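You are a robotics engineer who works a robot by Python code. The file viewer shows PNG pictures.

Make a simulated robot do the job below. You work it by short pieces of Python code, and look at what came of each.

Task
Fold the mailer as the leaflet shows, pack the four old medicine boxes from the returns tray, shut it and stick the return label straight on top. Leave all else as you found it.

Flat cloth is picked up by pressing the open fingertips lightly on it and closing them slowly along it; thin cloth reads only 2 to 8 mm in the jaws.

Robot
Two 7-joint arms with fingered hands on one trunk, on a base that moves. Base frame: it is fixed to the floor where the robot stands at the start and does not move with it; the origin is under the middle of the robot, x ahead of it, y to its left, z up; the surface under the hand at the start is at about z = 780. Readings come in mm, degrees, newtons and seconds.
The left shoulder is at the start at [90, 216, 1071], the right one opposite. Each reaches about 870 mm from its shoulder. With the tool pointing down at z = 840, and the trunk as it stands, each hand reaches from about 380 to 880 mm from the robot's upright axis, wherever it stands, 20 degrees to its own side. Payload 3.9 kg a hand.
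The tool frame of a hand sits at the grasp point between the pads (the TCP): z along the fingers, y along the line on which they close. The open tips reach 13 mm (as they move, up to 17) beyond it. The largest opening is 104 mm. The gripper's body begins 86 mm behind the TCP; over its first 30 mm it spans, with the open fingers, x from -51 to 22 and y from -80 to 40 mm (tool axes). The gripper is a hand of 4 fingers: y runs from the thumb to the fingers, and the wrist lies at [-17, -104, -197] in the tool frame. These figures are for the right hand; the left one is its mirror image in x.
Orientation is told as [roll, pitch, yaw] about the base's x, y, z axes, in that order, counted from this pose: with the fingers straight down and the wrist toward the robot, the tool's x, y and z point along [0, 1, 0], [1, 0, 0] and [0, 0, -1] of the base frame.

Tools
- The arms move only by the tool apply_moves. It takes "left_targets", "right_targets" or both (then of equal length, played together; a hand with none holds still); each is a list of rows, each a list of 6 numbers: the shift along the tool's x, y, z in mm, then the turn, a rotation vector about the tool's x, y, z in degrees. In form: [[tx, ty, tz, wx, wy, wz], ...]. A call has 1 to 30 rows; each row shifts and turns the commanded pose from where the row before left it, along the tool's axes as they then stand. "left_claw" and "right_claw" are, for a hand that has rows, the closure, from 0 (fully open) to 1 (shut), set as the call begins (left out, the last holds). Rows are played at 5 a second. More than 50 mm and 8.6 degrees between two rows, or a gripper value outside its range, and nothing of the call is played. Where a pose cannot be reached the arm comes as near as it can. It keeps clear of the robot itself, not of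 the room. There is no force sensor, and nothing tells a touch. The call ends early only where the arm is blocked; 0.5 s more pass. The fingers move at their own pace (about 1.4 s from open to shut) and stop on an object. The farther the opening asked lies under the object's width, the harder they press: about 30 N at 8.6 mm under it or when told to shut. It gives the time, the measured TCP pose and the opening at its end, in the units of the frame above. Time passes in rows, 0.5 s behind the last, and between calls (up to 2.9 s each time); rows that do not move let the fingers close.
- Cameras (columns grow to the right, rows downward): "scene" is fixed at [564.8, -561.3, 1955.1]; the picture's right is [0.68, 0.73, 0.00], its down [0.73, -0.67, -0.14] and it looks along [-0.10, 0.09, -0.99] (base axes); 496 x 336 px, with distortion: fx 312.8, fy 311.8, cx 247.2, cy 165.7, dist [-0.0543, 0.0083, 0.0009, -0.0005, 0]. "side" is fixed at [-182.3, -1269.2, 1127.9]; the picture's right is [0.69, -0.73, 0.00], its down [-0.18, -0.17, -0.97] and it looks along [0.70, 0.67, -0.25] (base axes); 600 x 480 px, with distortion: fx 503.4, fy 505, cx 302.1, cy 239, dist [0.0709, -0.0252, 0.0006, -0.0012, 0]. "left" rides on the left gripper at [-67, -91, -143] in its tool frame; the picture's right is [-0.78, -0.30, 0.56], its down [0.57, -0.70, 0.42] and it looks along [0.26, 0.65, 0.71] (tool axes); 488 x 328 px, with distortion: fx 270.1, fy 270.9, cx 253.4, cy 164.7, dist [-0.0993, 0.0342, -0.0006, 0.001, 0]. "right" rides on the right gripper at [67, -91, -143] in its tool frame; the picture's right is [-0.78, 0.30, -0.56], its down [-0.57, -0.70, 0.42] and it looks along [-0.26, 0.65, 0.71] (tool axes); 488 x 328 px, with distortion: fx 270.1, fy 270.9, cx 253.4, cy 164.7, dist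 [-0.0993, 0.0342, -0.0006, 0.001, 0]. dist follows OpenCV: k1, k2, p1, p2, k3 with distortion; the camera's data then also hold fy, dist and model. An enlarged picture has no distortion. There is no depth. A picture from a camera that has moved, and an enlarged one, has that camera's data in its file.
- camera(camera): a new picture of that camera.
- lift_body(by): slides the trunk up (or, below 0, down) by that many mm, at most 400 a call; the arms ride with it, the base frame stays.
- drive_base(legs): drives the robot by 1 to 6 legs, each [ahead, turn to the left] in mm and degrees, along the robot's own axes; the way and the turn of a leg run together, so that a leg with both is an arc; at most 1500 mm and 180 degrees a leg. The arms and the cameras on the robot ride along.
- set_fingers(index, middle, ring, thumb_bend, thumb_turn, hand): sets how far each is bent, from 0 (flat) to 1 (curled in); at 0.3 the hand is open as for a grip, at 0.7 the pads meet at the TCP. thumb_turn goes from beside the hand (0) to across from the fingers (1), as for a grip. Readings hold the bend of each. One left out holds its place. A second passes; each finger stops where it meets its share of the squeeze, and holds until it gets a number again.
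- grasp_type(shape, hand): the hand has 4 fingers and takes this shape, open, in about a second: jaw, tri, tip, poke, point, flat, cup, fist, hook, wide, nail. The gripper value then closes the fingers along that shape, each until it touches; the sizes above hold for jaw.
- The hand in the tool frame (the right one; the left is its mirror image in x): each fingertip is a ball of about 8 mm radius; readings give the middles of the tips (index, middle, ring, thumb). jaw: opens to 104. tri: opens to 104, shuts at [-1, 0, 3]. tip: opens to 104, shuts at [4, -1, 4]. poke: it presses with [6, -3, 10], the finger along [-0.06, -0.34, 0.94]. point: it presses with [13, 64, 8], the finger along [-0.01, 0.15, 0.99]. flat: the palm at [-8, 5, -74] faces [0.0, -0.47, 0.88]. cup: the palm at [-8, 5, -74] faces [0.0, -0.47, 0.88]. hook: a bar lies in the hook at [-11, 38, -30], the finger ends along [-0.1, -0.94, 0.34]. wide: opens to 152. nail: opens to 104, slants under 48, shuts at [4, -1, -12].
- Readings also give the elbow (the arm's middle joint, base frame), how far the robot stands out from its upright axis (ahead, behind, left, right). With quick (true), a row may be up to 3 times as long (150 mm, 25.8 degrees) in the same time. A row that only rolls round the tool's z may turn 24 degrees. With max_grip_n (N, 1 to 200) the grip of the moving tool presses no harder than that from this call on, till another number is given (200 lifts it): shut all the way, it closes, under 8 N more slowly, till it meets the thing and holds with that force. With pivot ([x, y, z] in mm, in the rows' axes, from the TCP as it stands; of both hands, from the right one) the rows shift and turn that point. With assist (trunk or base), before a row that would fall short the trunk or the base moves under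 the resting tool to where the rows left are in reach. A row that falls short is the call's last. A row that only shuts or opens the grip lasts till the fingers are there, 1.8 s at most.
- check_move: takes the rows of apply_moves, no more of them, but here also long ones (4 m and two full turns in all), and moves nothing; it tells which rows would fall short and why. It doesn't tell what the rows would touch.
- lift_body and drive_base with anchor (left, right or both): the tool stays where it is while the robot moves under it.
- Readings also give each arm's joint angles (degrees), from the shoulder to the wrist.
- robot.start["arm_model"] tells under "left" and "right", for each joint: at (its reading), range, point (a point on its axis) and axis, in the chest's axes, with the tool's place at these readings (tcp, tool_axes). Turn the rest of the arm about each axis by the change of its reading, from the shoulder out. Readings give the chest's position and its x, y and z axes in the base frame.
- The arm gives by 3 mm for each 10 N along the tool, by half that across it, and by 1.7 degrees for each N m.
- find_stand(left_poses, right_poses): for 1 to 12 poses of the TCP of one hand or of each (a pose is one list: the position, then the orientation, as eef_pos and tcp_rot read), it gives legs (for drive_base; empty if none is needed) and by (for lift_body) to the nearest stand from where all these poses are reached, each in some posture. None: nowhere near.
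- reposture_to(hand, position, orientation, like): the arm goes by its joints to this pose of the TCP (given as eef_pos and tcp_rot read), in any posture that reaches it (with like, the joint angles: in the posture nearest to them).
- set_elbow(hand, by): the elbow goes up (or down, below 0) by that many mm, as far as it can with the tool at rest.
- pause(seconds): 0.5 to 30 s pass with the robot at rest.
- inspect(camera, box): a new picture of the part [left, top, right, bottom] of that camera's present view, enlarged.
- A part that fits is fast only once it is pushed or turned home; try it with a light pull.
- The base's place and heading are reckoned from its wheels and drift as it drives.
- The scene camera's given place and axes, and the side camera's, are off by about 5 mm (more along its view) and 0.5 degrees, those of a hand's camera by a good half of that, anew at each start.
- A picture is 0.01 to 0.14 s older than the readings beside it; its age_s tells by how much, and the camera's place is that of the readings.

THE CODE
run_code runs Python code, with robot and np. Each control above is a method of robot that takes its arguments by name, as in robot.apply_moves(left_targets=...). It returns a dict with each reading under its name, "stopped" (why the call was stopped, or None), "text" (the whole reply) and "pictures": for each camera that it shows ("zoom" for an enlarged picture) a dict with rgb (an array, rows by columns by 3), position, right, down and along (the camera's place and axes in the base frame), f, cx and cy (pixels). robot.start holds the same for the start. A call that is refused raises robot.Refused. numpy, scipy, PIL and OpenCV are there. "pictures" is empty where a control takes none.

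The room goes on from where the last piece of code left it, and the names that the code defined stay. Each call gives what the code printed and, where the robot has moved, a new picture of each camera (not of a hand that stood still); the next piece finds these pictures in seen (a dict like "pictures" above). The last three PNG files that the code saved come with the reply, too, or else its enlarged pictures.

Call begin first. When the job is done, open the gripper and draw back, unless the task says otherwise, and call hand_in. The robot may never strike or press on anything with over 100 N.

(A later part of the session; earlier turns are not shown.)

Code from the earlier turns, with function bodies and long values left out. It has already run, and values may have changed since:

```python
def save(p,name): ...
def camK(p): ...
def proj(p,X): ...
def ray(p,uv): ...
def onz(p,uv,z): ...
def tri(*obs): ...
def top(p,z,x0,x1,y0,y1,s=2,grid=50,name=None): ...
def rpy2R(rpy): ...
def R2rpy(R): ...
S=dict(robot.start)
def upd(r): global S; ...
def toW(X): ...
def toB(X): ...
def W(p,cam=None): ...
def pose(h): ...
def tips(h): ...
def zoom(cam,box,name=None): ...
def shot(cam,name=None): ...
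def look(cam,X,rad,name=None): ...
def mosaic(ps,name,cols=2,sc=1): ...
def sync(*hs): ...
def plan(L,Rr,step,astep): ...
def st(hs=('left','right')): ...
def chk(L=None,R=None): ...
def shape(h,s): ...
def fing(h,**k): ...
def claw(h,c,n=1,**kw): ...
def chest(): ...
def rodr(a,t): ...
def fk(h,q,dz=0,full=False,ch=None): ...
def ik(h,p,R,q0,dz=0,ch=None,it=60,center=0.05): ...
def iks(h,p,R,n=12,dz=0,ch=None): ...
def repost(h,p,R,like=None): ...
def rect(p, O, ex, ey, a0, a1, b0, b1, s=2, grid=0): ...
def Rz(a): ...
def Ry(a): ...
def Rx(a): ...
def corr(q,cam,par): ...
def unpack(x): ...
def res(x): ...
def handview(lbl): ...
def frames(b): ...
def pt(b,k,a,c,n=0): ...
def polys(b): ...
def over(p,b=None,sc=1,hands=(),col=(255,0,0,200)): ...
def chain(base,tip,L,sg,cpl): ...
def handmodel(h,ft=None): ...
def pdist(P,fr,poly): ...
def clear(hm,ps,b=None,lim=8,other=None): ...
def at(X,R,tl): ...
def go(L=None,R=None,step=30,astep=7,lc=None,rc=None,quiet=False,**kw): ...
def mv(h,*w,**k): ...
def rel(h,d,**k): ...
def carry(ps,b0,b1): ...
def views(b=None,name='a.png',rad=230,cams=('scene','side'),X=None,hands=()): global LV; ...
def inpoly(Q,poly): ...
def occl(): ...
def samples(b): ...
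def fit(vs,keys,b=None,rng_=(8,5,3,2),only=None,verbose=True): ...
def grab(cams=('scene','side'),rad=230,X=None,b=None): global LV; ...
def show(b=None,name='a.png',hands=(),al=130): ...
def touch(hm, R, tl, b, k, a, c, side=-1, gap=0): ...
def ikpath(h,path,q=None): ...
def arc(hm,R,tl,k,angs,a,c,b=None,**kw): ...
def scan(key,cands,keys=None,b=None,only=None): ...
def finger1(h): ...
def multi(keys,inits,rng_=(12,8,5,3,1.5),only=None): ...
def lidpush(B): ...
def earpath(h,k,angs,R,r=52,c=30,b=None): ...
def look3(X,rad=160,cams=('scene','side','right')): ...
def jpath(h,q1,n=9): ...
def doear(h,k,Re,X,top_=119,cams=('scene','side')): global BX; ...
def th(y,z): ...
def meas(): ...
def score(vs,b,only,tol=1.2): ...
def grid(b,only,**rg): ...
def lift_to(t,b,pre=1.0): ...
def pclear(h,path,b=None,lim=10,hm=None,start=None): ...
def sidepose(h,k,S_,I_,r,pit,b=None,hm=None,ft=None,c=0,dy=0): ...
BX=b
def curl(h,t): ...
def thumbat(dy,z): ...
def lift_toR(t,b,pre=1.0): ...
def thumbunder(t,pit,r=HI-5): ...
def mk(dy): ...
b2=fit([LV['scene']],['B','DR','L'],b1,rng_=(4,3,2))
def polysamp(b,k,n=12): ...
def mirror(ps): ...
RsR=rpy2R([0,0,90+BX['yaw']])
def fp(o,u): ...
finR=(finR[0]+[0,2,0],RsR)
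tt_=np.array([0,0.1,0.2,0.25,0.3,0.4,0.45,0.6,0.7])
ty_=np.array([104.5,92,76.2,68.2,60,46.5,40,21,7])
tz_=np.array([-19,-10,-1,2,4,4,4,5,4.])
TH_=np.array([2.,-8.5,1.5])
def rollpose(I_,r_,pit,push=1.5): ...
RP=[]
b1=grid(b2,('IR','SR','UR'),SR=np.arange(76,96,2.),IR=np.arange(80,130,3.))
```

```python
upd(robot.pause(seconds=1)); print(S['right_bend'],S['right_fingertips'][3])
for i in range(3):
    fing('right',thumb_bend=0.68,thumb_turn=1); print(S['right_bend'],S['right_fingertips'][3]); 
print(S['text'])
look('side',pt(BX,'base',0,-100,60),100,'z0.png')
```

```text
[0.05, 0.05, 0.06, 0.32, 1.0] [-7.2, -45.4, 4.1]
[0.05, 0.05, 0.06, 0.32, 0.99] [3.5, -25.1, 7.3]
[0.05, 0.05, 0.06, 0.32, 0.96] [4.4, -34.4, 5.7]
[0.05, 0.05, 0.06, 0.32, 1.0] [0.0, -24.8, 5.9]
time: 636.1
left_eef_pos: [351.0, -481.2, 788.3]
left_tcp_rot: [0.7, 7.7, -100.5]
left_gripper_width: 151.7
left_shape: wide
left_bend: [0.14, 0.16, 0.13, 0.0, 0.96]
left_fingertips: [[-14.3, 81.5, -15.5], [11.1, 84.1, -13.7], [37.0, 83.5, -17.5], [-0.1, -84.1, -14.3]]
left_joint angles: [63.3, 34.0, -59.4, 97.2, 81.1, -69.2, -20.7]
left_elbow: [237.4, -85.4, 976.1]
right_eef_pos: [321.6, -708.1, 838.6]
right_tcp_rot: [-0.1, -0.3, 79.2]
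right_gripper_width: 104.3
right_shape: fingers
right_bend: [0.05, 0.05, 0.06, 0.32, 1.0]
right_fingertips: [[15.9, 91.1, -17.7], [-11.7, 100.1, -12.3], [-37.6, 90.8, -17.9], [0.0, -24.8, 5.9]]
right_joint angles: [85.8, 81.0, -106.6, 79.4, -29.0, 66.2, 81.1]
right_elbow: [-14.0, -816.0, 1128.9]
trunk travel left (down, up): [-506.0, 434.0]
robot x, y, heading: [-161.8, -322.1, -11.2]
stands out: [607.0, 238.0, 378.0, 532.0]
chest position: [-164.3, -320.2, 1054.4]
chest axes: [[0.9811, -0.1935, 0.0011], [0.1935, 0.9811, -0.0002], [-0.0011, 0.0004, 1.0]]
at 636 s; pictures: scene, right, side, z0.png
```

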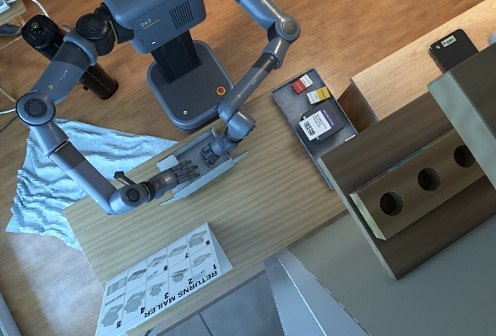

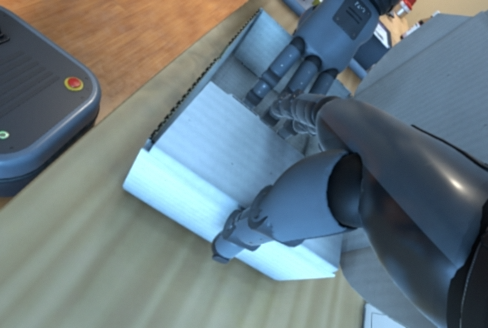

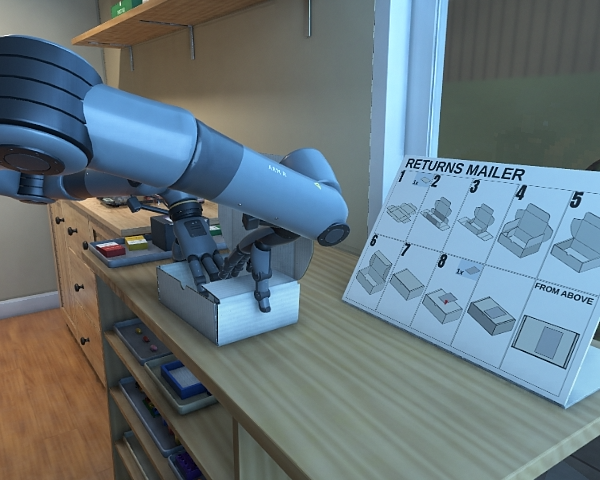

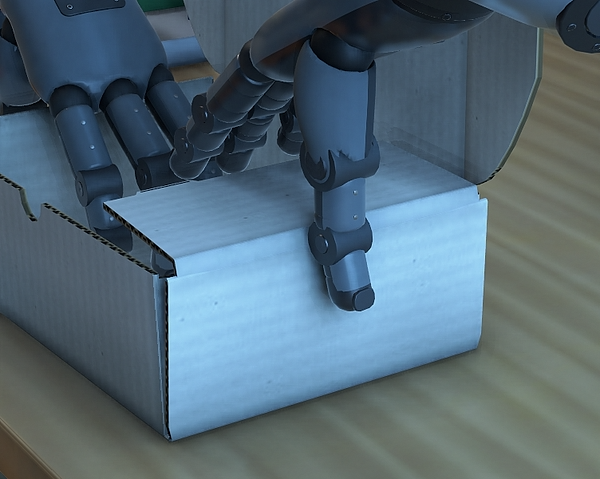

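```python
Rq=rpy2R([0,-24,90+BX['yaw']])
Tn=tips('right')[3]; tl=np.array(S['right_fingertips'][3])
pA=at(Tn+[0,-3,0],Rq,tl); print(np.round(pA[0]))
pB=(np.array([550,-335,832.]),Rq)
print(chk(R=[pA,pB]))
print(pclear('right',[pA,pB],b=dict(BX,SR=60,IR=88)))
mv('right',pA,step=6,astep=4); mv('right',pB,step=8)
fing('right',thumb_bend=0.68,thumb_turn=1); print(S['right_bend'],S['right_fingertips'][3])
upd(robot.pause(seconds=1)); print(S['right_bend'],S['right_fingertips'][3])
grab(cams=('scene','side'),rad=120,X=pt(BX,'base',0,-100,60))
b1=grid(b2,('IR','SR','UR'),SR=np.arange(40,80,2.),IR=np.arange(70,110,3.))
b1=fit(list(LV.values()),['x','y','yaw','SR','IR','B','F'],b1,rng_=(4,3,2))
show(b1)
```

```text
[ 551. -289.  848.]
every row is in reach
right fingertips at the last pose, as now bent (base frame): [[308.0, -681.0, 887.0], [337.0, -676.0, 886.0], [361.0, -691.0, 887.0], [302.0, -776.0, 818.0]]
{'SR': (0, ('thT', -7.5)), 'UR': (0, ('th3', -9.7)), 'IR': (0, ('th2', -10.0))}
right p [ 550.8 -288.4  848. ] rpy [ -0. -24.  91.] err [-0.1  1.1 -0. ] [ 0.3 -0.1  0.1] w 92.5 bend [0.05, 0.05, 0.05, 0.32, 1.0] q [  72   80 -100   71   -6   77   64]
right p [ 548.8 -333.9  832.8] rpy [ -0. -24.  91.] err [-1.2  1.1  0.8] [ 0.2 -0.1  0.1] w 85.7 bend [0.05, 0.05, 0.05, 0.07, 1.0] q [  69   78 -101   62   -5   84   60]
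[0.05, 0.05, 0.05, 0.19, 1.0] [-1.6, -23.3, 6.1]
[0.05, 0.05, 0.05, 0.17, 1.0] [-2.0, -23.0, 4.5]
grid {'SR': np.float64(64.0), 'IR': np.float64(94.0)} 16.9
{'x': 546.2, 'y': -169.4, 'yaw': 1.1, 'SR': 65.2, 'IR': 93.3, 'B': 84.2, 'F': 89.7} n 222 med 0.29
at 642 s; pictures: scene, right, side, a.png
```

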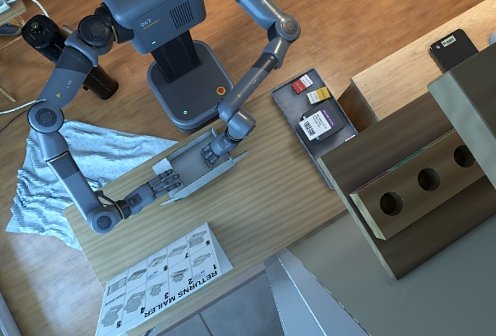

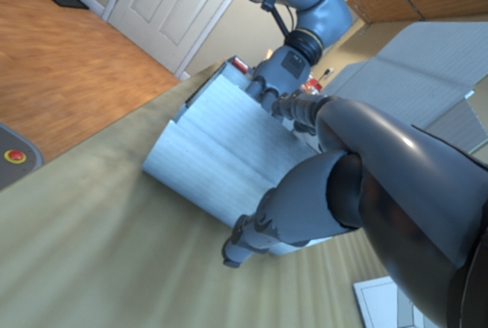

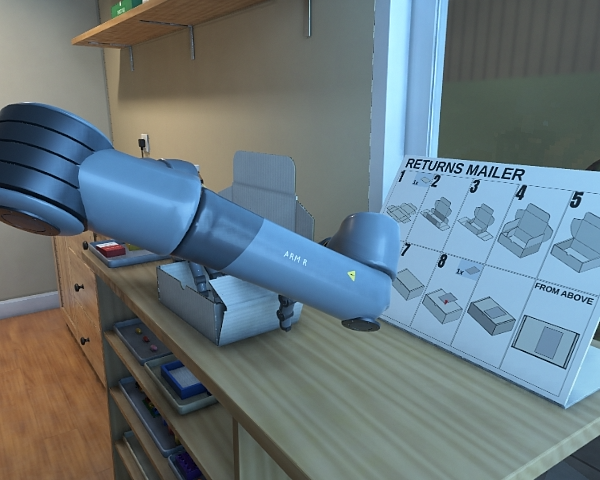

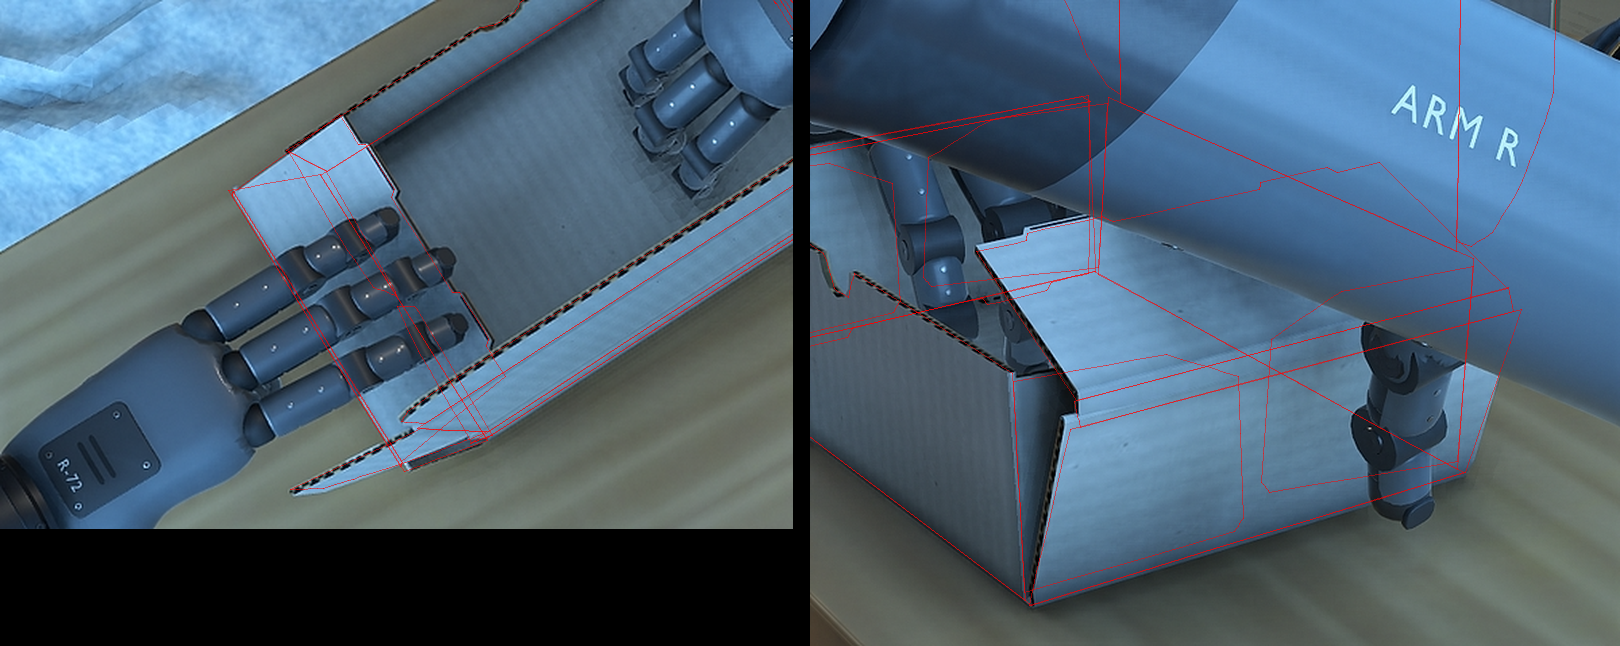

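```python
BX.update({k:b1[k] for k in ('x','y','yaw','B','F')})
rel('right',[0,-15,8],step=8)
fing('right',thumb_bend=0.3,thumb_turn=1); print(S['right_bend'],S['right_fingertips'][3])
upd(robot.pause(seconds=1)); print(S['right_bend'],S['right_fingertips'][3])
fing('right',thumb_bend=0.68,thumb_turn=1); print(S['right_bend'],S['right_fingertips'][3])
upd(robot.pause(seconds=1)); print(S['right_bend'],S['right_fingertips'][3])
```

```text
right p [ 550.7 -349.6  840.7] rpy [ -0. -24.  91.] err [0.7 0.4 0.7] [ 0.2 -0.1  0.1] w 103.2 bend [0.05, 0.05, 0.05, 0.21, 1.0] q [  69   78 -101   59   -5   87   60]
[0.05, 0.05, 0.05, 0.31, 0.98] [0.7, -59.5, 0.4]
[0.05, 0.05, 0.05, 0.31, 0.98] [0.7, -59.5, 0.4]
[0.05, 0.05, 0.05, 0.32, 1.0] [-1.9, -21.9, 6.0]
[0.05, 0.05, 0.05, 0.32, 1.0] [-3.1, -26.2, 6.4]
at 647 s; pictures: scene, right, side
```

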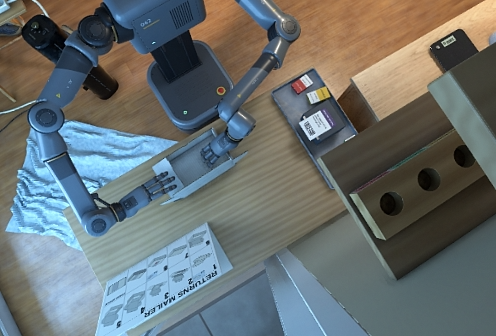

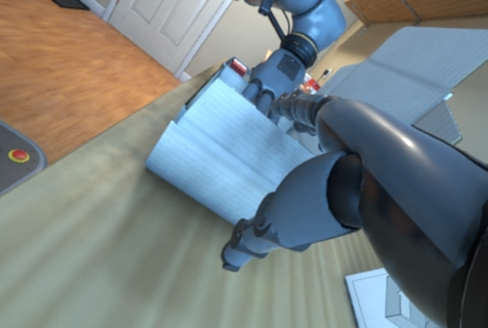

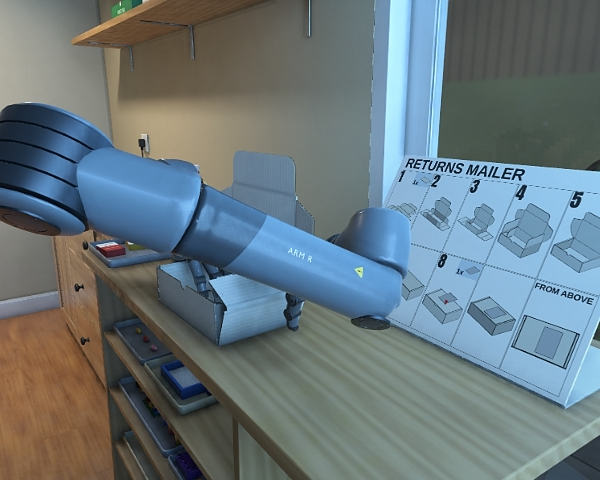

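```python
rel('right',[0,-25,50],step=15)
shape('right','jaw')
JT={}
for c_ in (0.3,0.55,0.7,0.85,0.55):
    claw('right',c_,n=2); JT[c_]=np.array(S['right_fingertips']); print(c_,JT[c_].tolist(),S['right_gripper_width'])
```

```text
right p [ 550.4 -375.   891.3] rpy [ -0. -24.  91.] err [0.4 0.  1.3] [ 0.2 -0.1  0.1] w 105.4 bend [0.05, 0.05, 0.05, 0.32, 1.0] q [  73   80 -100   55   -6   93   63]
0.3 [[10.7, 44.1, 3.9], [-11.2, 43.6, 3.7], [-32.8, 43.8, -0.3], [0.3, -44.7, 2.8]] 73.4
0.55 [[10.2, 29.9, 4.3], [-11.1, 30.8, 3.6], [-31.7, 31.6, -0.3], [-0.4, -31.6, 3.5]] 46.7
0.7 [[9.1, 21.6, 4.1], [-10.7, 22.0, 3.0], [-30.9, 23.3, -0.2], [-0.4, -19.9, 1.8]] 29.4
0.85 [[7.5, 14.8, 2.7], [-11.9, 15.9, 4.0], [-31.5, 15.6, 0.4], [-0.2, -14.8, 1.7]] 17.1
0.55 [[9.4, 30.3, 3.3], [-11.1, 30.4, 3.8], [-31.6, 30.5, 0.3], [0.9, -32.3, 1.9]] 45.6
at 656 s; pictures: scene, right, side
```

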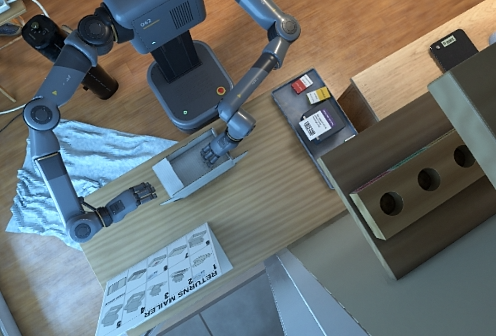

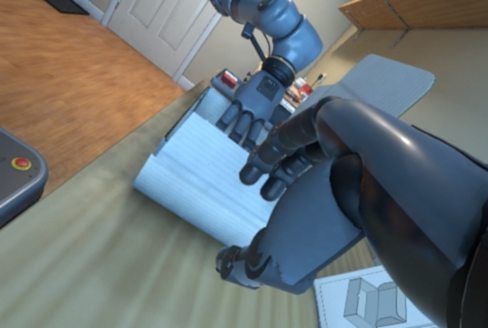

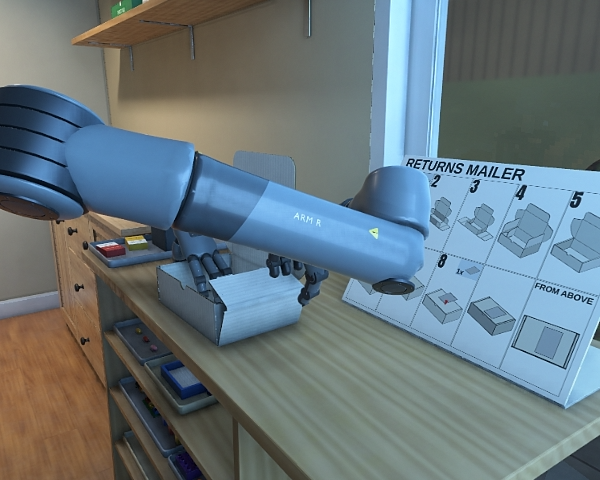

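```python
def jawtips(c):
    y=60-52.3*c
    return np.array([[11-3*c,y,4],[-11,y,3.7],[-33.5+3*c,y+0.5,0],[0,-y-0.5,2.5]])
def jroll(S_,I_,r_,rT,push=1.0):
    b=dict(BX,SR=S_,IR=I_);F=pt(b,'IR',r_,0,-9.5);T=pt(b,'SR',rT,0,-9.5+push)
    d=F-T;L_=np.linalg.norm(d);pit=-np.degrees(np.arctan2(d[2],np.hypot(d[0],d[1])))-1
    c=(60.25-L_/2)/52.3;Rq=rpy2R([0,pit,90+BX['yaw']])
    ps=at((F+T)/2,Rq,[-6,0,3.1])
    return ps,c,b,pit
JP=[]
for a_ in [(65,93,44,55),(75,95,44,53),(84,98,44,53),(90,102,44,52),(90,114,44,48),(90,127,44,44),(90,140,44,39),(90,152,45,34),(90,163,46,28),(90,172,47,24)]:
    o=jroll(*a_);JP.append(o);print(a_,np.round(o[0][0]),round(o[1],2),round(o[3]),clear(handmodel('right',jawtips(o[1])),o[0],o[2],lim=5,other=(handmodel('left'),pose('left'))))
print(chk(R=[o[0] for o in JP]))
```

```text
(65, 93, 44, 55) [ 543. -298.  853.] 0.55 -49 {'SR': ('thT', -1.8), 'IR': ('idxT', -0.4)}
(75, 95, 44, 53) [ 542. -285.  853.] 0.54 -39 {'SR': ('thT', -1.8), 'IR': ('idxT', -0.4)}
(84, 98, 44, 53) [ 542. -273.  850.] 0.55 -28 {'FR': ('thT', 4.8), 'SR': ('thT', -1.8), 'IR': ('idxT', -0.4)}
(90, 102, 44, 52) [ 542. -266.  847.] 0.56 -20 {'FR': ('thT', -0.6), 'SR': ('thT', -1.8), 'IR': ('idxT', -0.4)}
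(90, 114, 44, 48) [ 542. -266.  840.] 0.58 -15 {'FR': ('thT', -0.7), 'SR': ('thT', -1.7), 'IR': ('idxT', -0.5)}
(90, 127, 44, 44) [ 542. -267.  833.] 0.61 -9 {'FR': ('thT', -0.6), 'SR': ('thT', -1.7), 'IR': ('idxT', -0.5)}
(90, 140, 44, 39) [ 542. -269.  825.] 0.67 -5 {'FR': ('thT', -0.6), 'SR': ('thT', -1.7), 'IR': ('idxT', -0.5)}
(90, 152, 45, 34) [ 542. -272.  819.] 0.72 -2 {'FR': ('thT', -0.7), 'SR': ('thT', -1.8), 'IR': ('idxT', -0.5)}
(90, 163, 46, 28) [ 542. -275.  813.] 0.79 -1 {'FR': ('thT', -0.7), 'SR': ('thT', -1.8), 'IR': ('idxT', -0.4)}
(90, 172, 47, 24) [ 542. -278.  808.] 0.85 0 {'FR': ('thT', -0.7), 'SR': ('thT', -1.8), 'IR': ('idxT', -0.3)}
every row is in reach
right fingertips at the last pose, as now bent (base frame): [[310.0, -669.0, 806.0], [331.0, -673.0, 806.0], [351.0, -677.0, 810.0], [308.0, -733.0, 808.0]]
at 656 s; pictures: scene, side
```

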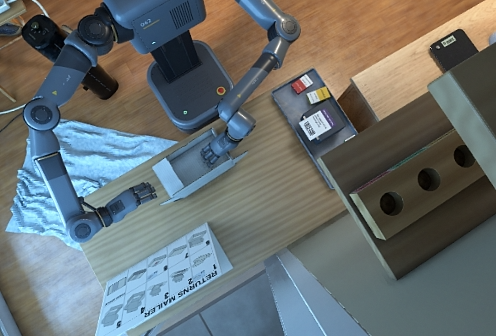

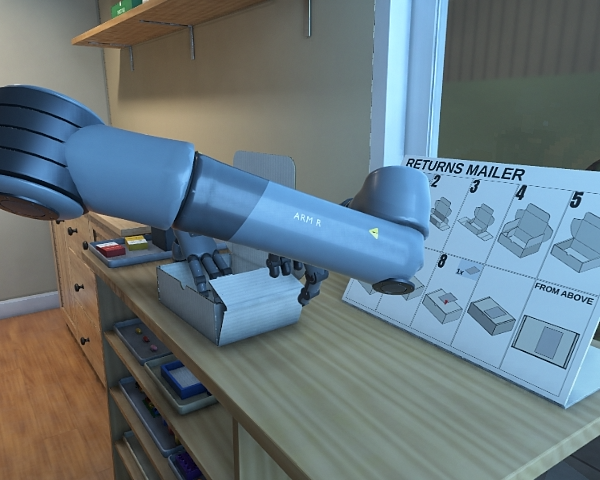

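```python
o=JP[0];pre=(o[0][0]-o[0][1][:,2]*40,o[0][1])
print(pclear('right',[pre],b=o[2]))
mv('right',pre,step=12); sync('right'); mv('right',(o[0][0]-o[0][1][:,2]*3,o[0][1]),step=6)
mv('right',*[x[0] for x in JP[1:4]],step=5,astep=4); print(tips('right'))
mv('right',JP[4][0],step=5,astep=4,rc=0.58); print(tips('right'))
grab(cams=('scene','side','left'),rad=120,X=pt(BX,'base',0,-100,60))
b1=grid(BX,('IR','SR','UR'),SR=np.arange(76,96,2.),IR=np.arange(90,150,3.))
show(b1)
```

```text
{}
right p [ 543.7 -328.3  880.7] rpy [ -0. -50.  91.] err [ 0.5 -0.1  1.3] [ 0.4 -0.2 -0.1] w 45.6 bend [0.52, 0.52, 0.52, 0.51, 1.0] q [ 62  75 -98  57  15  99  56]
right p [ 541.8 -298.1  856.2] rpy [  0. -49.  91.] err [-0.9  2.   0.9] [-0.1 -0.  -0.1] w 45.6 bend [0.52, 0.52, 0.52, 0.51, 1.0] q [ 61  74 -97  62  14  94  54]
right p [ 541.8 -265.6  846.6] rpy [  0. -20.  91.] err [-0.2  0.  -0.1] [-0.3 -0.  -0.2] w 46.8 bend [0.52, 0.52, 0.52, 0.52, 1.0] q [  78   82 -104   79   -9   71   68]
[[ 531.96722249 -236.14571548  853.81054955]
 [ 552.46054329 -235.55952949  853.37444344]
 [ 572.97524988 -236.33469372  856.69948984]
 [ 541.98529141 -294.51551889  832.73297034]]
right p [ 540.  -266.4  842.3] rpy [  0. -15.  91.] err [-2.  -0.7  2.5] [-0.   0.2  0.3] w 41.4 bend [0.56, 0.55, 0.58, 0.53, 1.0] q [  80   82 -105   80  -14   69   71]
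[[ 530.07204982 -241.36223508  847.02562175]
 [ 549.89723026 -237.93711903  847.12954798]
 [ 571.70621403 -242.19153016  847.84941795]
 [ 540.54026965 -292.79967385  832.73519605]]
grid {'SR': np.float64(88.0), 'IR': np.float64(114.0)} 19.0
at 663 s; pictures: scene, right, side, a.png
```

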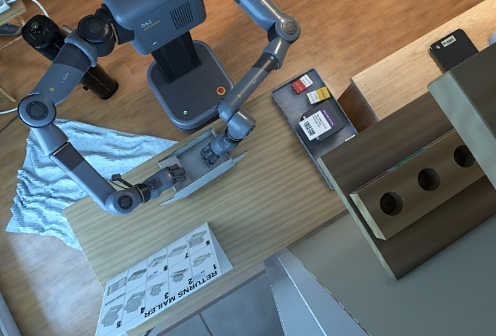

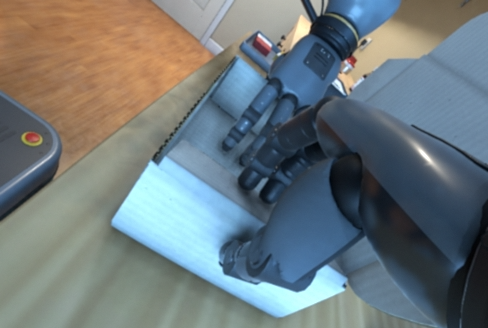

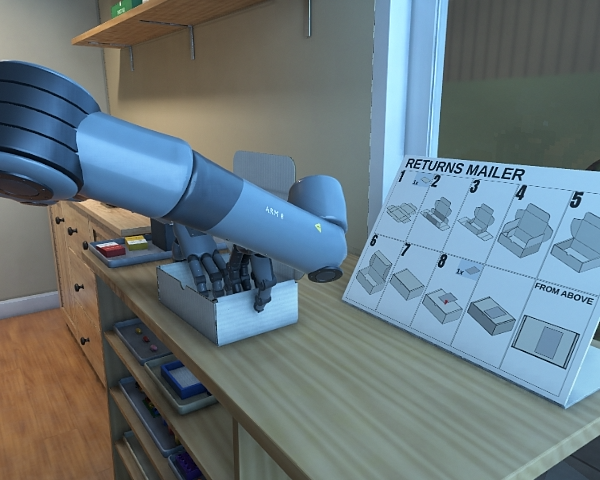

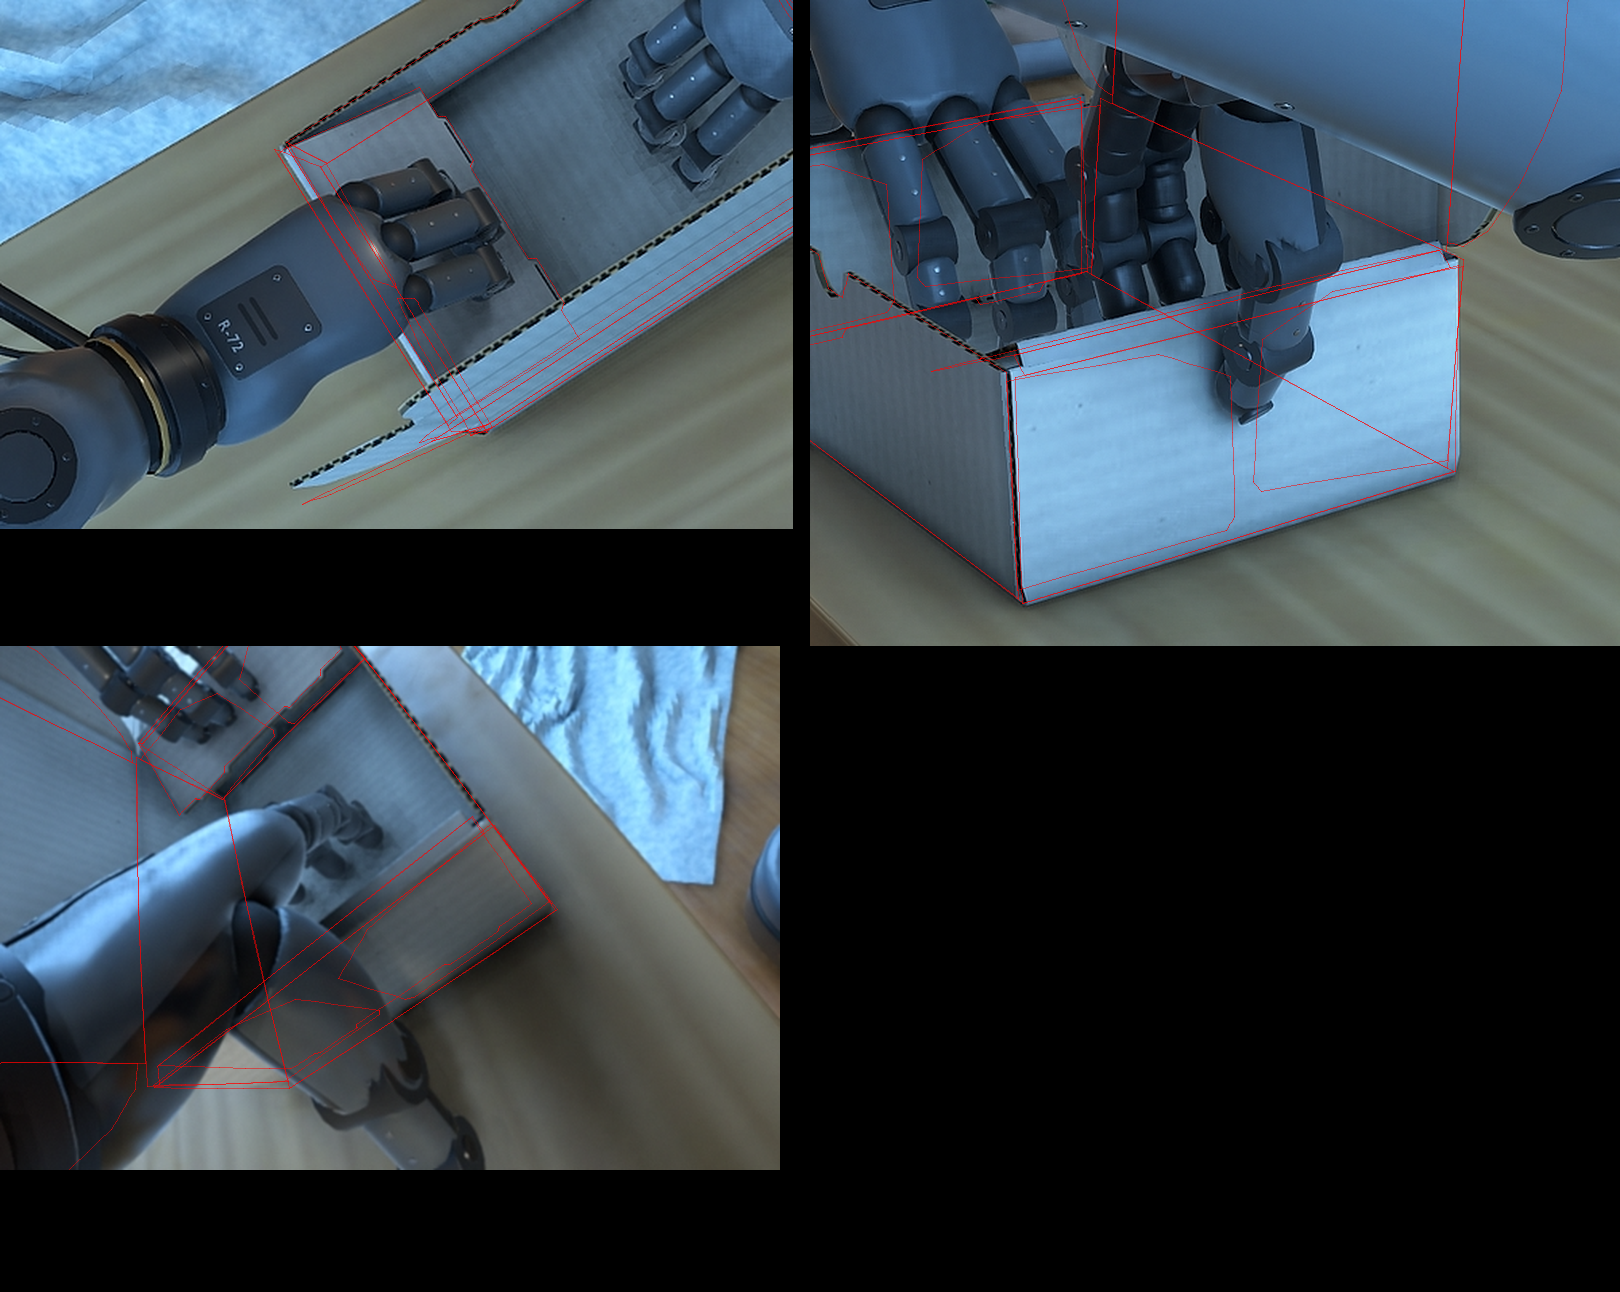

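```python
BX['B']=87
for o in JP[5:8]:
    mv('right',o[0],step=4,astep=4,rc=float(o[1])); print(np.round(tips('right')[[1,3]],1).tolist())
grab(cams=('scene','side','left'),rad=120,X=pt(BX,'base',0,-100,60))
b1=grid(BX,('IR','SR','UR'),SR=np.arange(76,96,2.),IR=np.arange(120,176,3.))
show(b1)
```

```text
right p [ 542.4 -266.3  833.7] rpy [ 0. -9. 91.] err [0.3 0.4 1. ] [-0.2 -0.   0.1] w 40.4 bend [0.57, 0.55, 0.58, 0.53, 1.0] q [  83   82 -106   81  -20   66   74]
[[553.8, -238.8, 834.0], [543.1, -294.6, 827.4]]
right p [ 541.6 -268.6  827.2] rpy [ 0. -5. 91.] err [-0.5  0.4  1.7] [-0.3  0.2  0.1] w 33.3 bend [0.58, 0.58, 0.6, 0.57, 1.0] q [  84   82 -107   81  -24   65   77]
[[552.2, -244.1, 825.7], [542.3, -292.6, 821.8]]
right p [ 542.6 -272.3  823.8] rpy [ 0. -1. 91.] err [ 0.4 -0.6  5. ] [-0.3  0.1  0.1] w 27.9 bend [0.62, 0.61, 0.61, 0.58, 1.0] q [  86   81 -108   82  -28   64   80]
[[553.1, -252.2, 821.2], [543.5, -293.3, 821.2]]
grid {'SR': np.float64(88.0), 'IR': np.float64(138.0)} 15.6
at 665 s; pictures: scene, right, side, a.png
```

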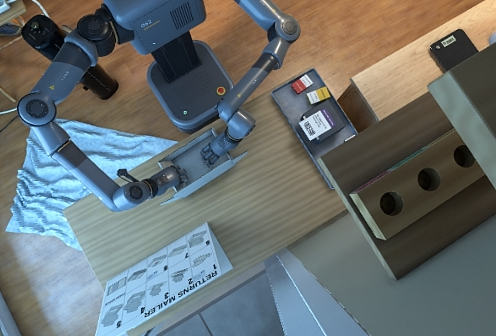

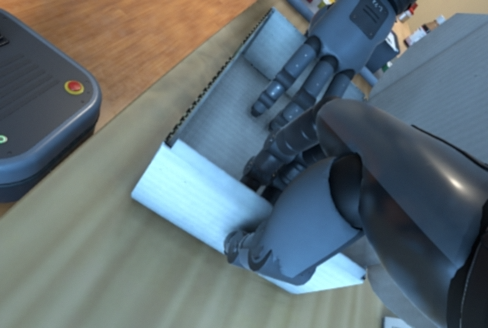

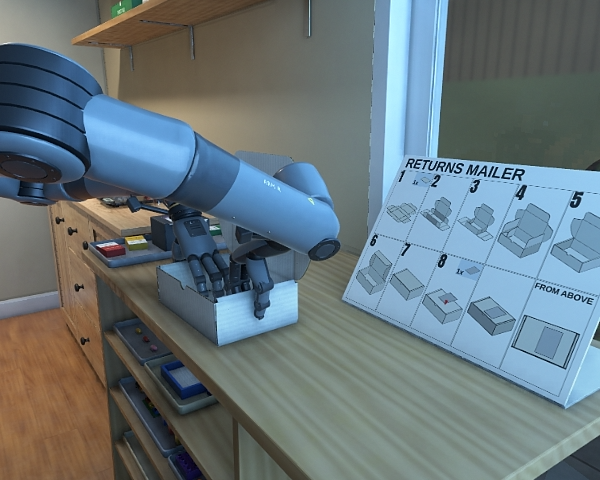

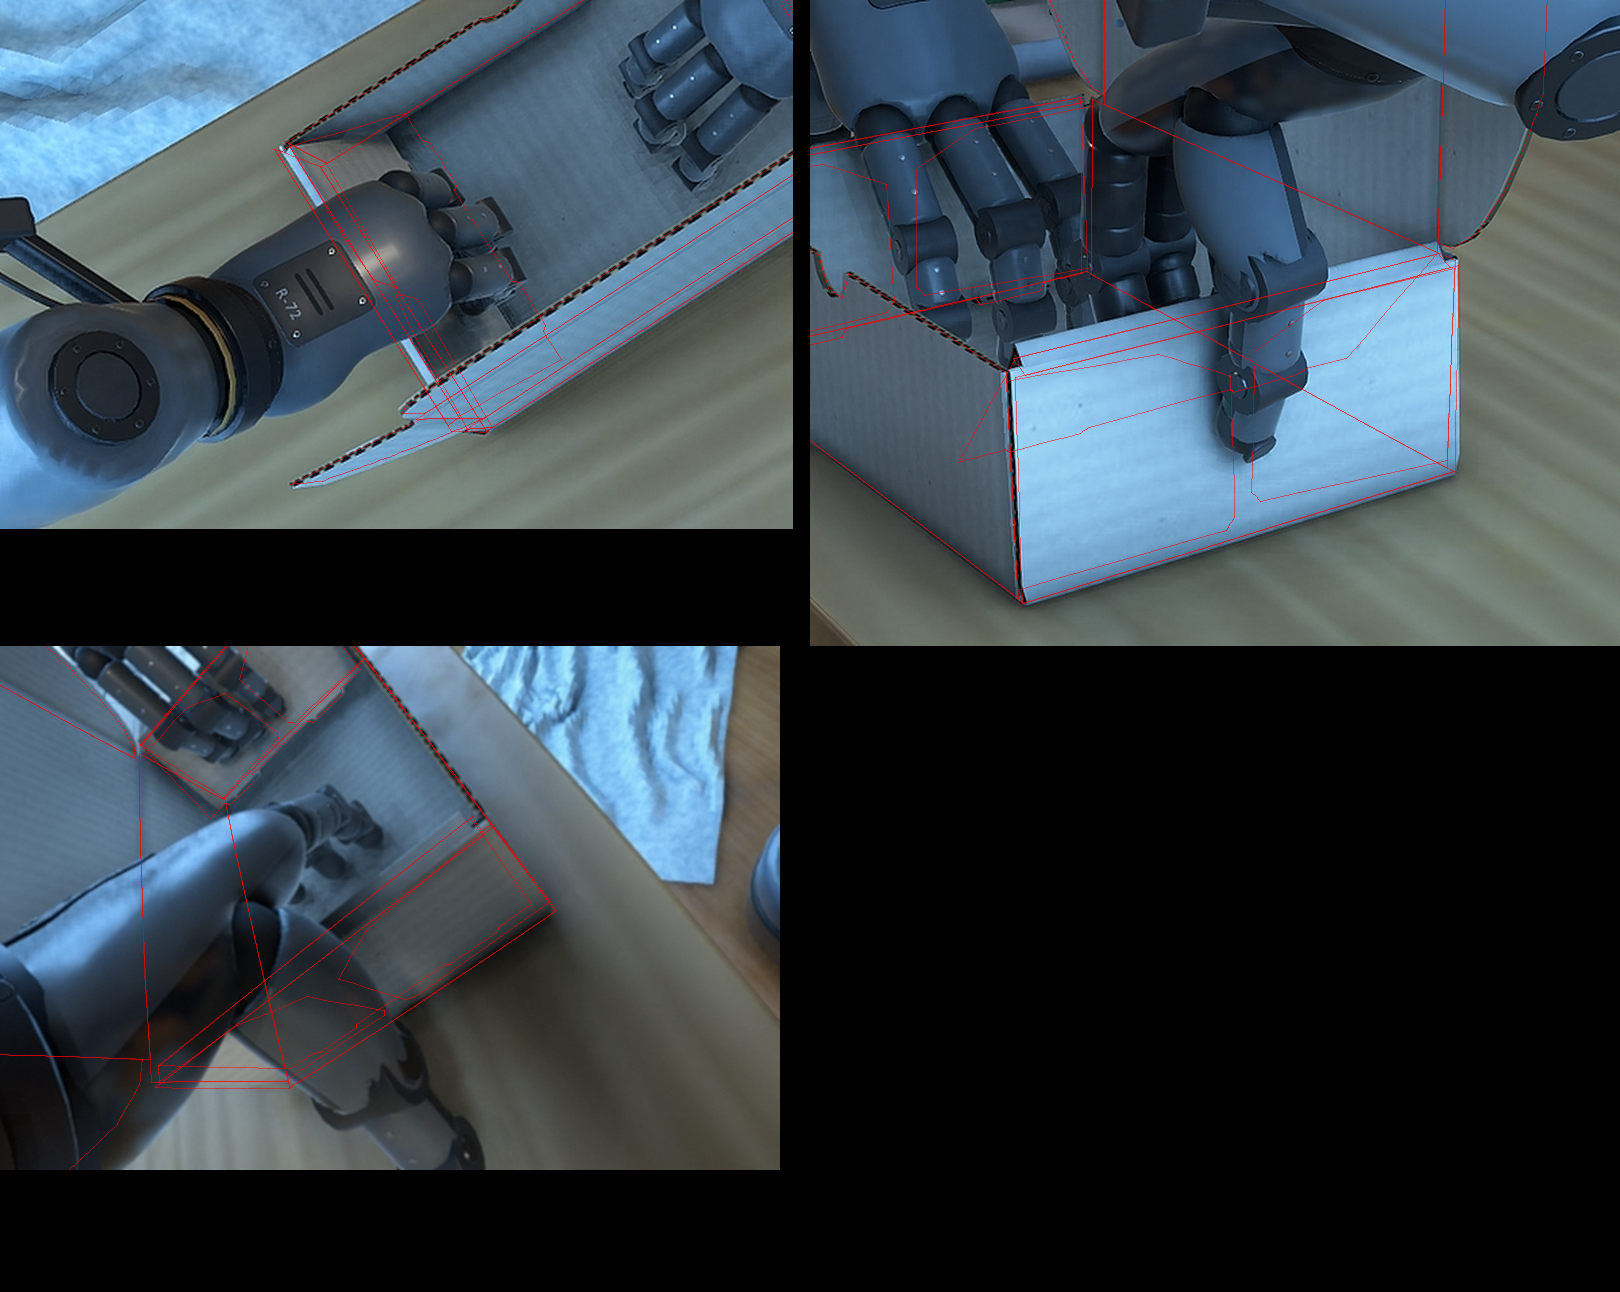

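```python
o=JP[8]; mv('right',(o[0][0]+[0,0,4],o[0][1]),step=4,astep=4,rc=0.80); print(np.round(tips('right')[[1,3]],1).tolist())
o=JP[9]; mv('right',(o[0][0]+[0,0,7],o[0][1]),step=4,astep=4,rc=0.88); print(np.round(tips('right')[[1,3]],1).tolist())
z_=look('left',pt(BX,'base',0,-109,5),70,'z0.png') if False else None
grab(cams=('scene','side','left'),rad=120,X=pt(BX,'base',0,-100,60))
show(dict(BX,SR=90,IR=178),al=60)
zoom('left',[60,0,260,134],'z1.png')
```

```text
right p [ 541.2 -276.7  817.2] rpy [ 0. -0. 91.] err [-1.  -1.5  0.7] [-0.4  0.1 -0.2] w 20.7 bend [0.68, 0.66, 0.65, 0.62, 1.0] q [  86   81 -109   82  -28   64   80]
[[552.2, -261.9, 815.4], [542.2, -289.7, 816.4]]
right p [ 540.9 -279.6  817.5] rpy [-0.  1. 91.] err [-1.4 -1.3  2.3] [-0.3 -0.2 -0.4] w 16.1 bend [0.69, 0.68, 0.67, 0.65, 1.0] q [  86   82 -109   82  -29   63   80]
[[552.1, -266.3, 815.8], [542.0, -289.7, 818.0]]
at 667 s; pictures: scene, right, side, a.png, z1.png
```

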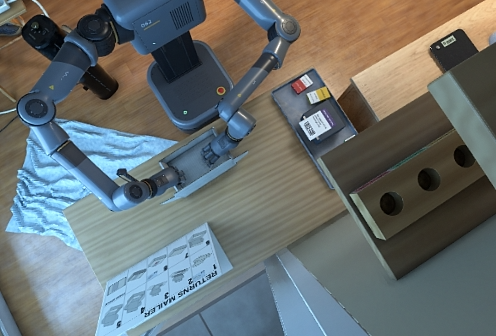

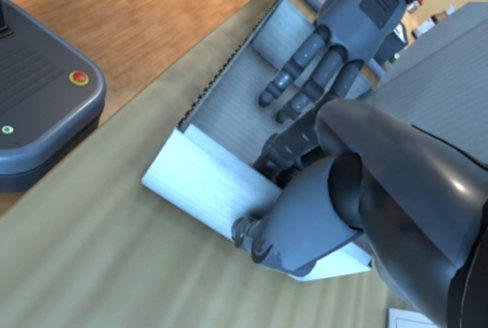

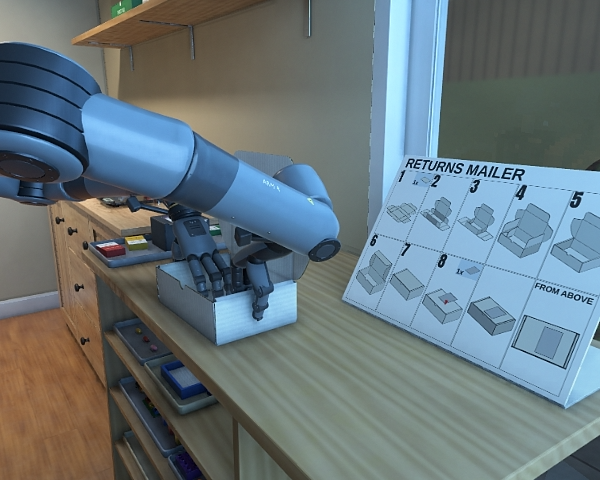

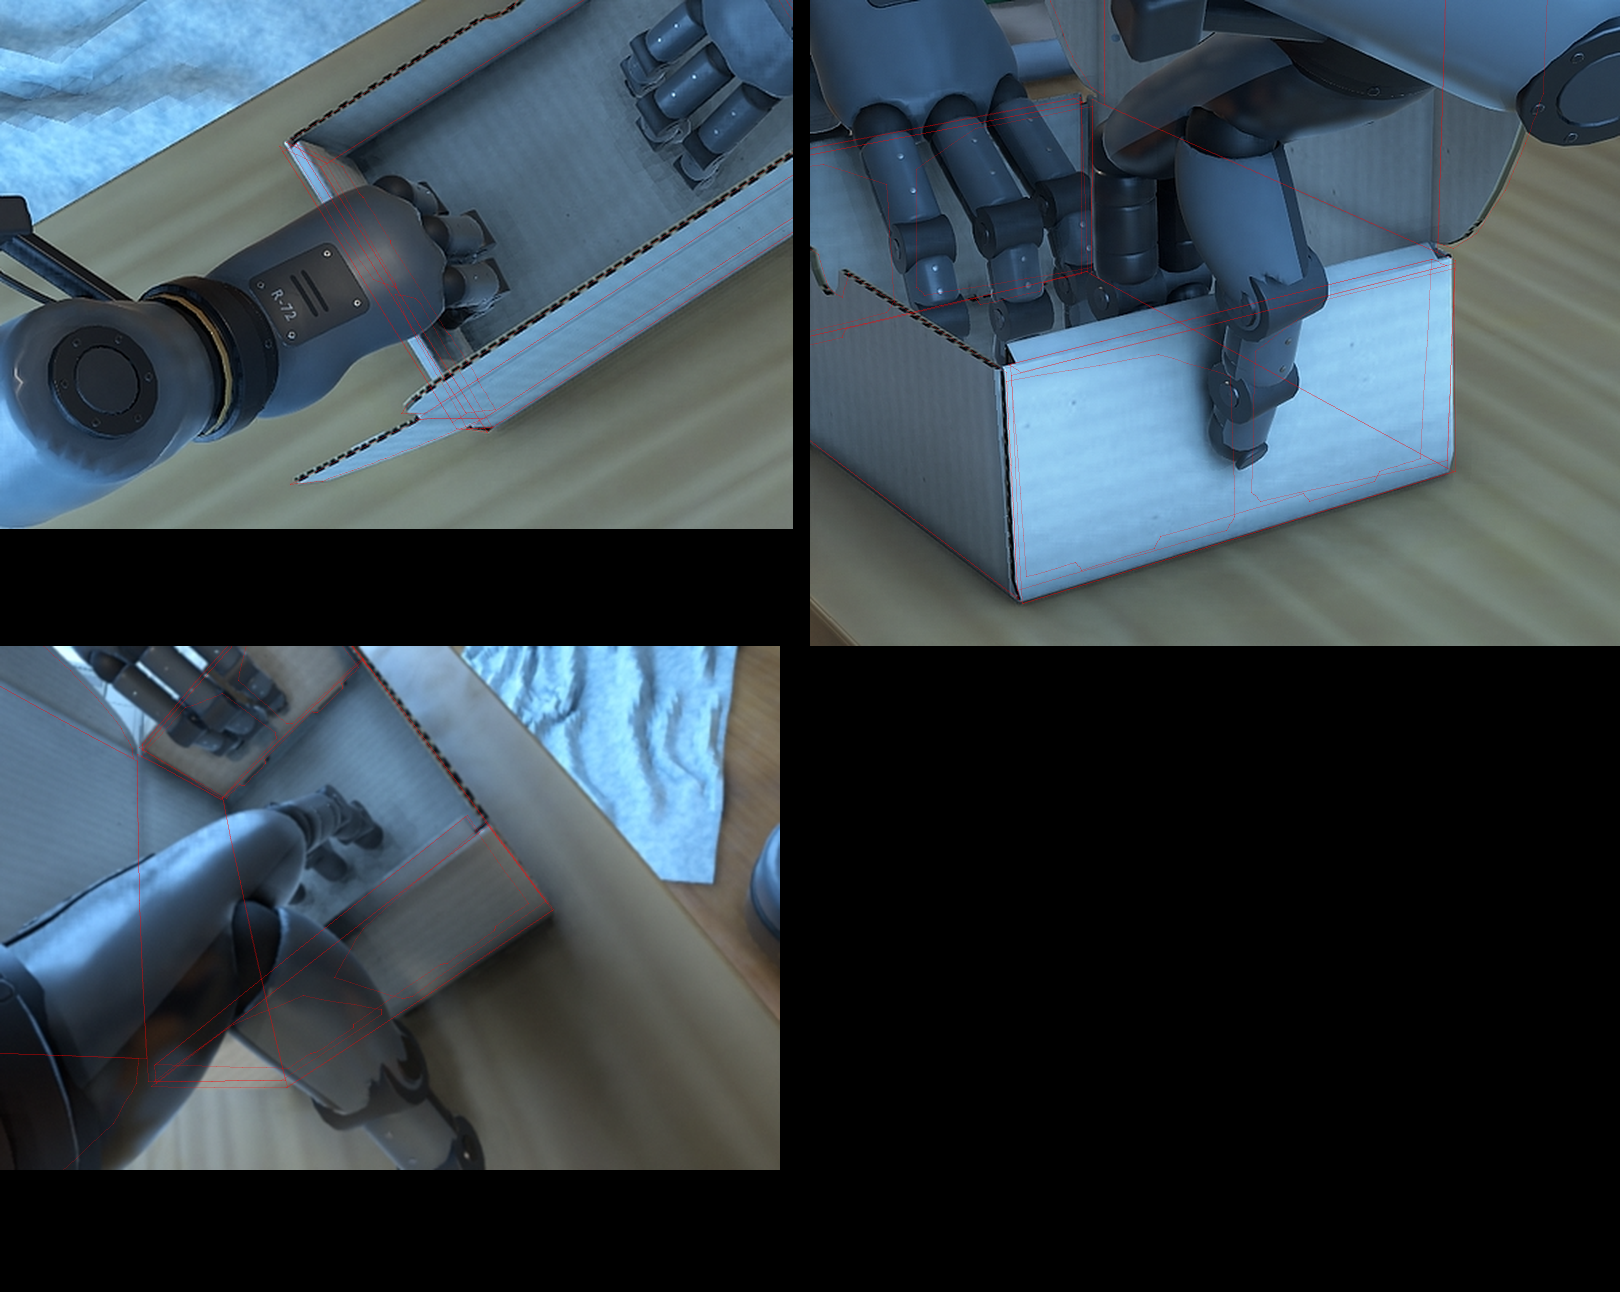

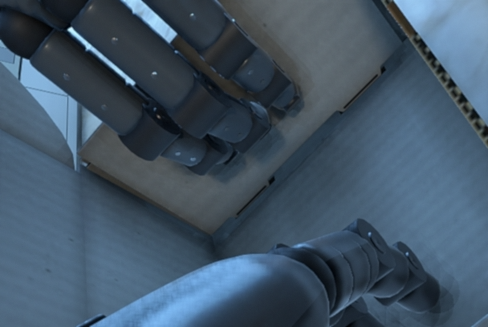

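```python
claw('right',1.0,n=3); print(np.round(tips('right')[[1,3]],1).tolist(),S['right_gripper_width'])
zoom('left',[120,0,240,110],'z0.png')
look('side',pt(BX,'base',-60,-112,55),30,'z1.png')
```

```text
[[551.4, -269.1, 816.3], [542.5, -289.2, 816.8]] 12.4
at 668 s; pictures: scene, right, side, z0.png, z1.png
```

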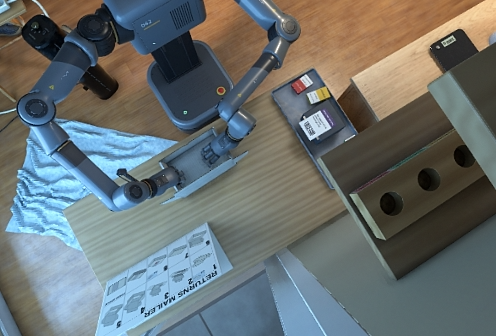

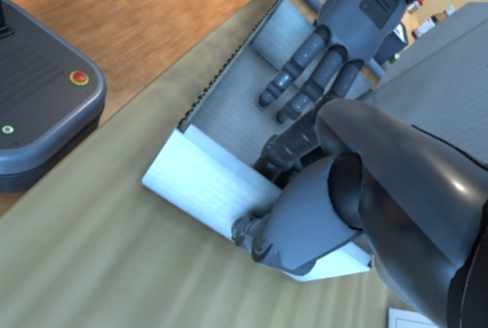

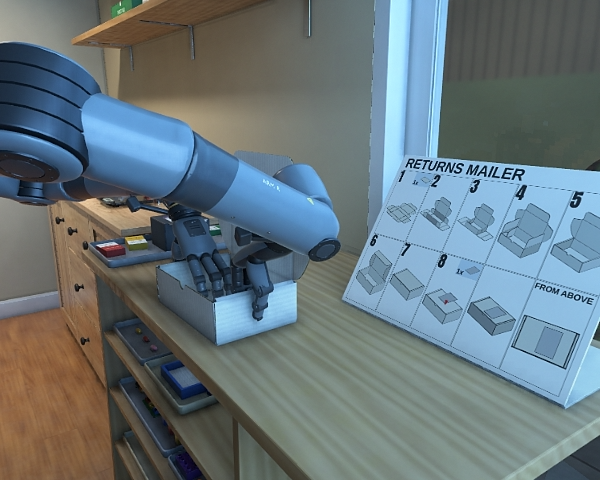

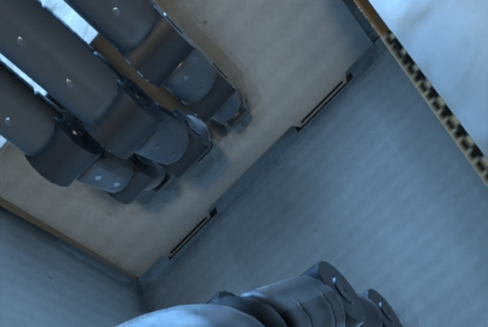

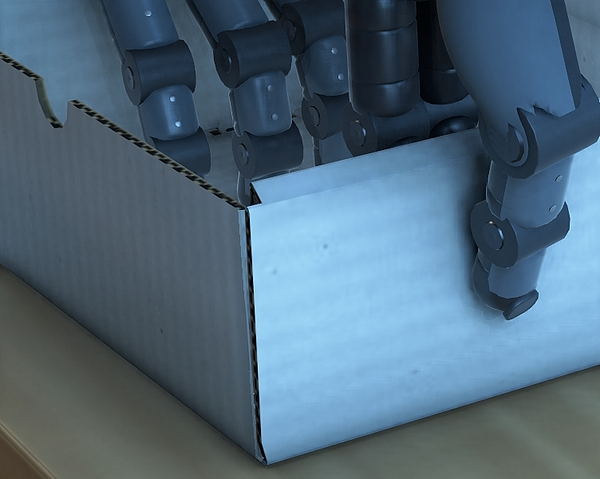

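```python
rel('right',[0,0,-5],step=2)
print(np.round(tips('right')[[1,3]],1).tolist(),S['right_gripper_width'])
zoom('left',[140,10,230,100],'z0.png')
look('side',pt(BX,'base',-60,-112,55),30,'z1.png')
```

```text
right p [ 540.8 -279.7  817.1] rpy [-0.  1. 91.] err [-1.4 -1.4  6.9] [-0.3 -0.3 -0.3] w 12.5 bend [0.7, 0.69, 0.68, 0.65, 1.0] q [  86   82 -109   82  -29   63   80]
[[551.5, -269.3, 815.7], [542.5, -289.3, 816.2]] 12.5
at 669 s; pictures: scene, side, z0.png, z1.png
```

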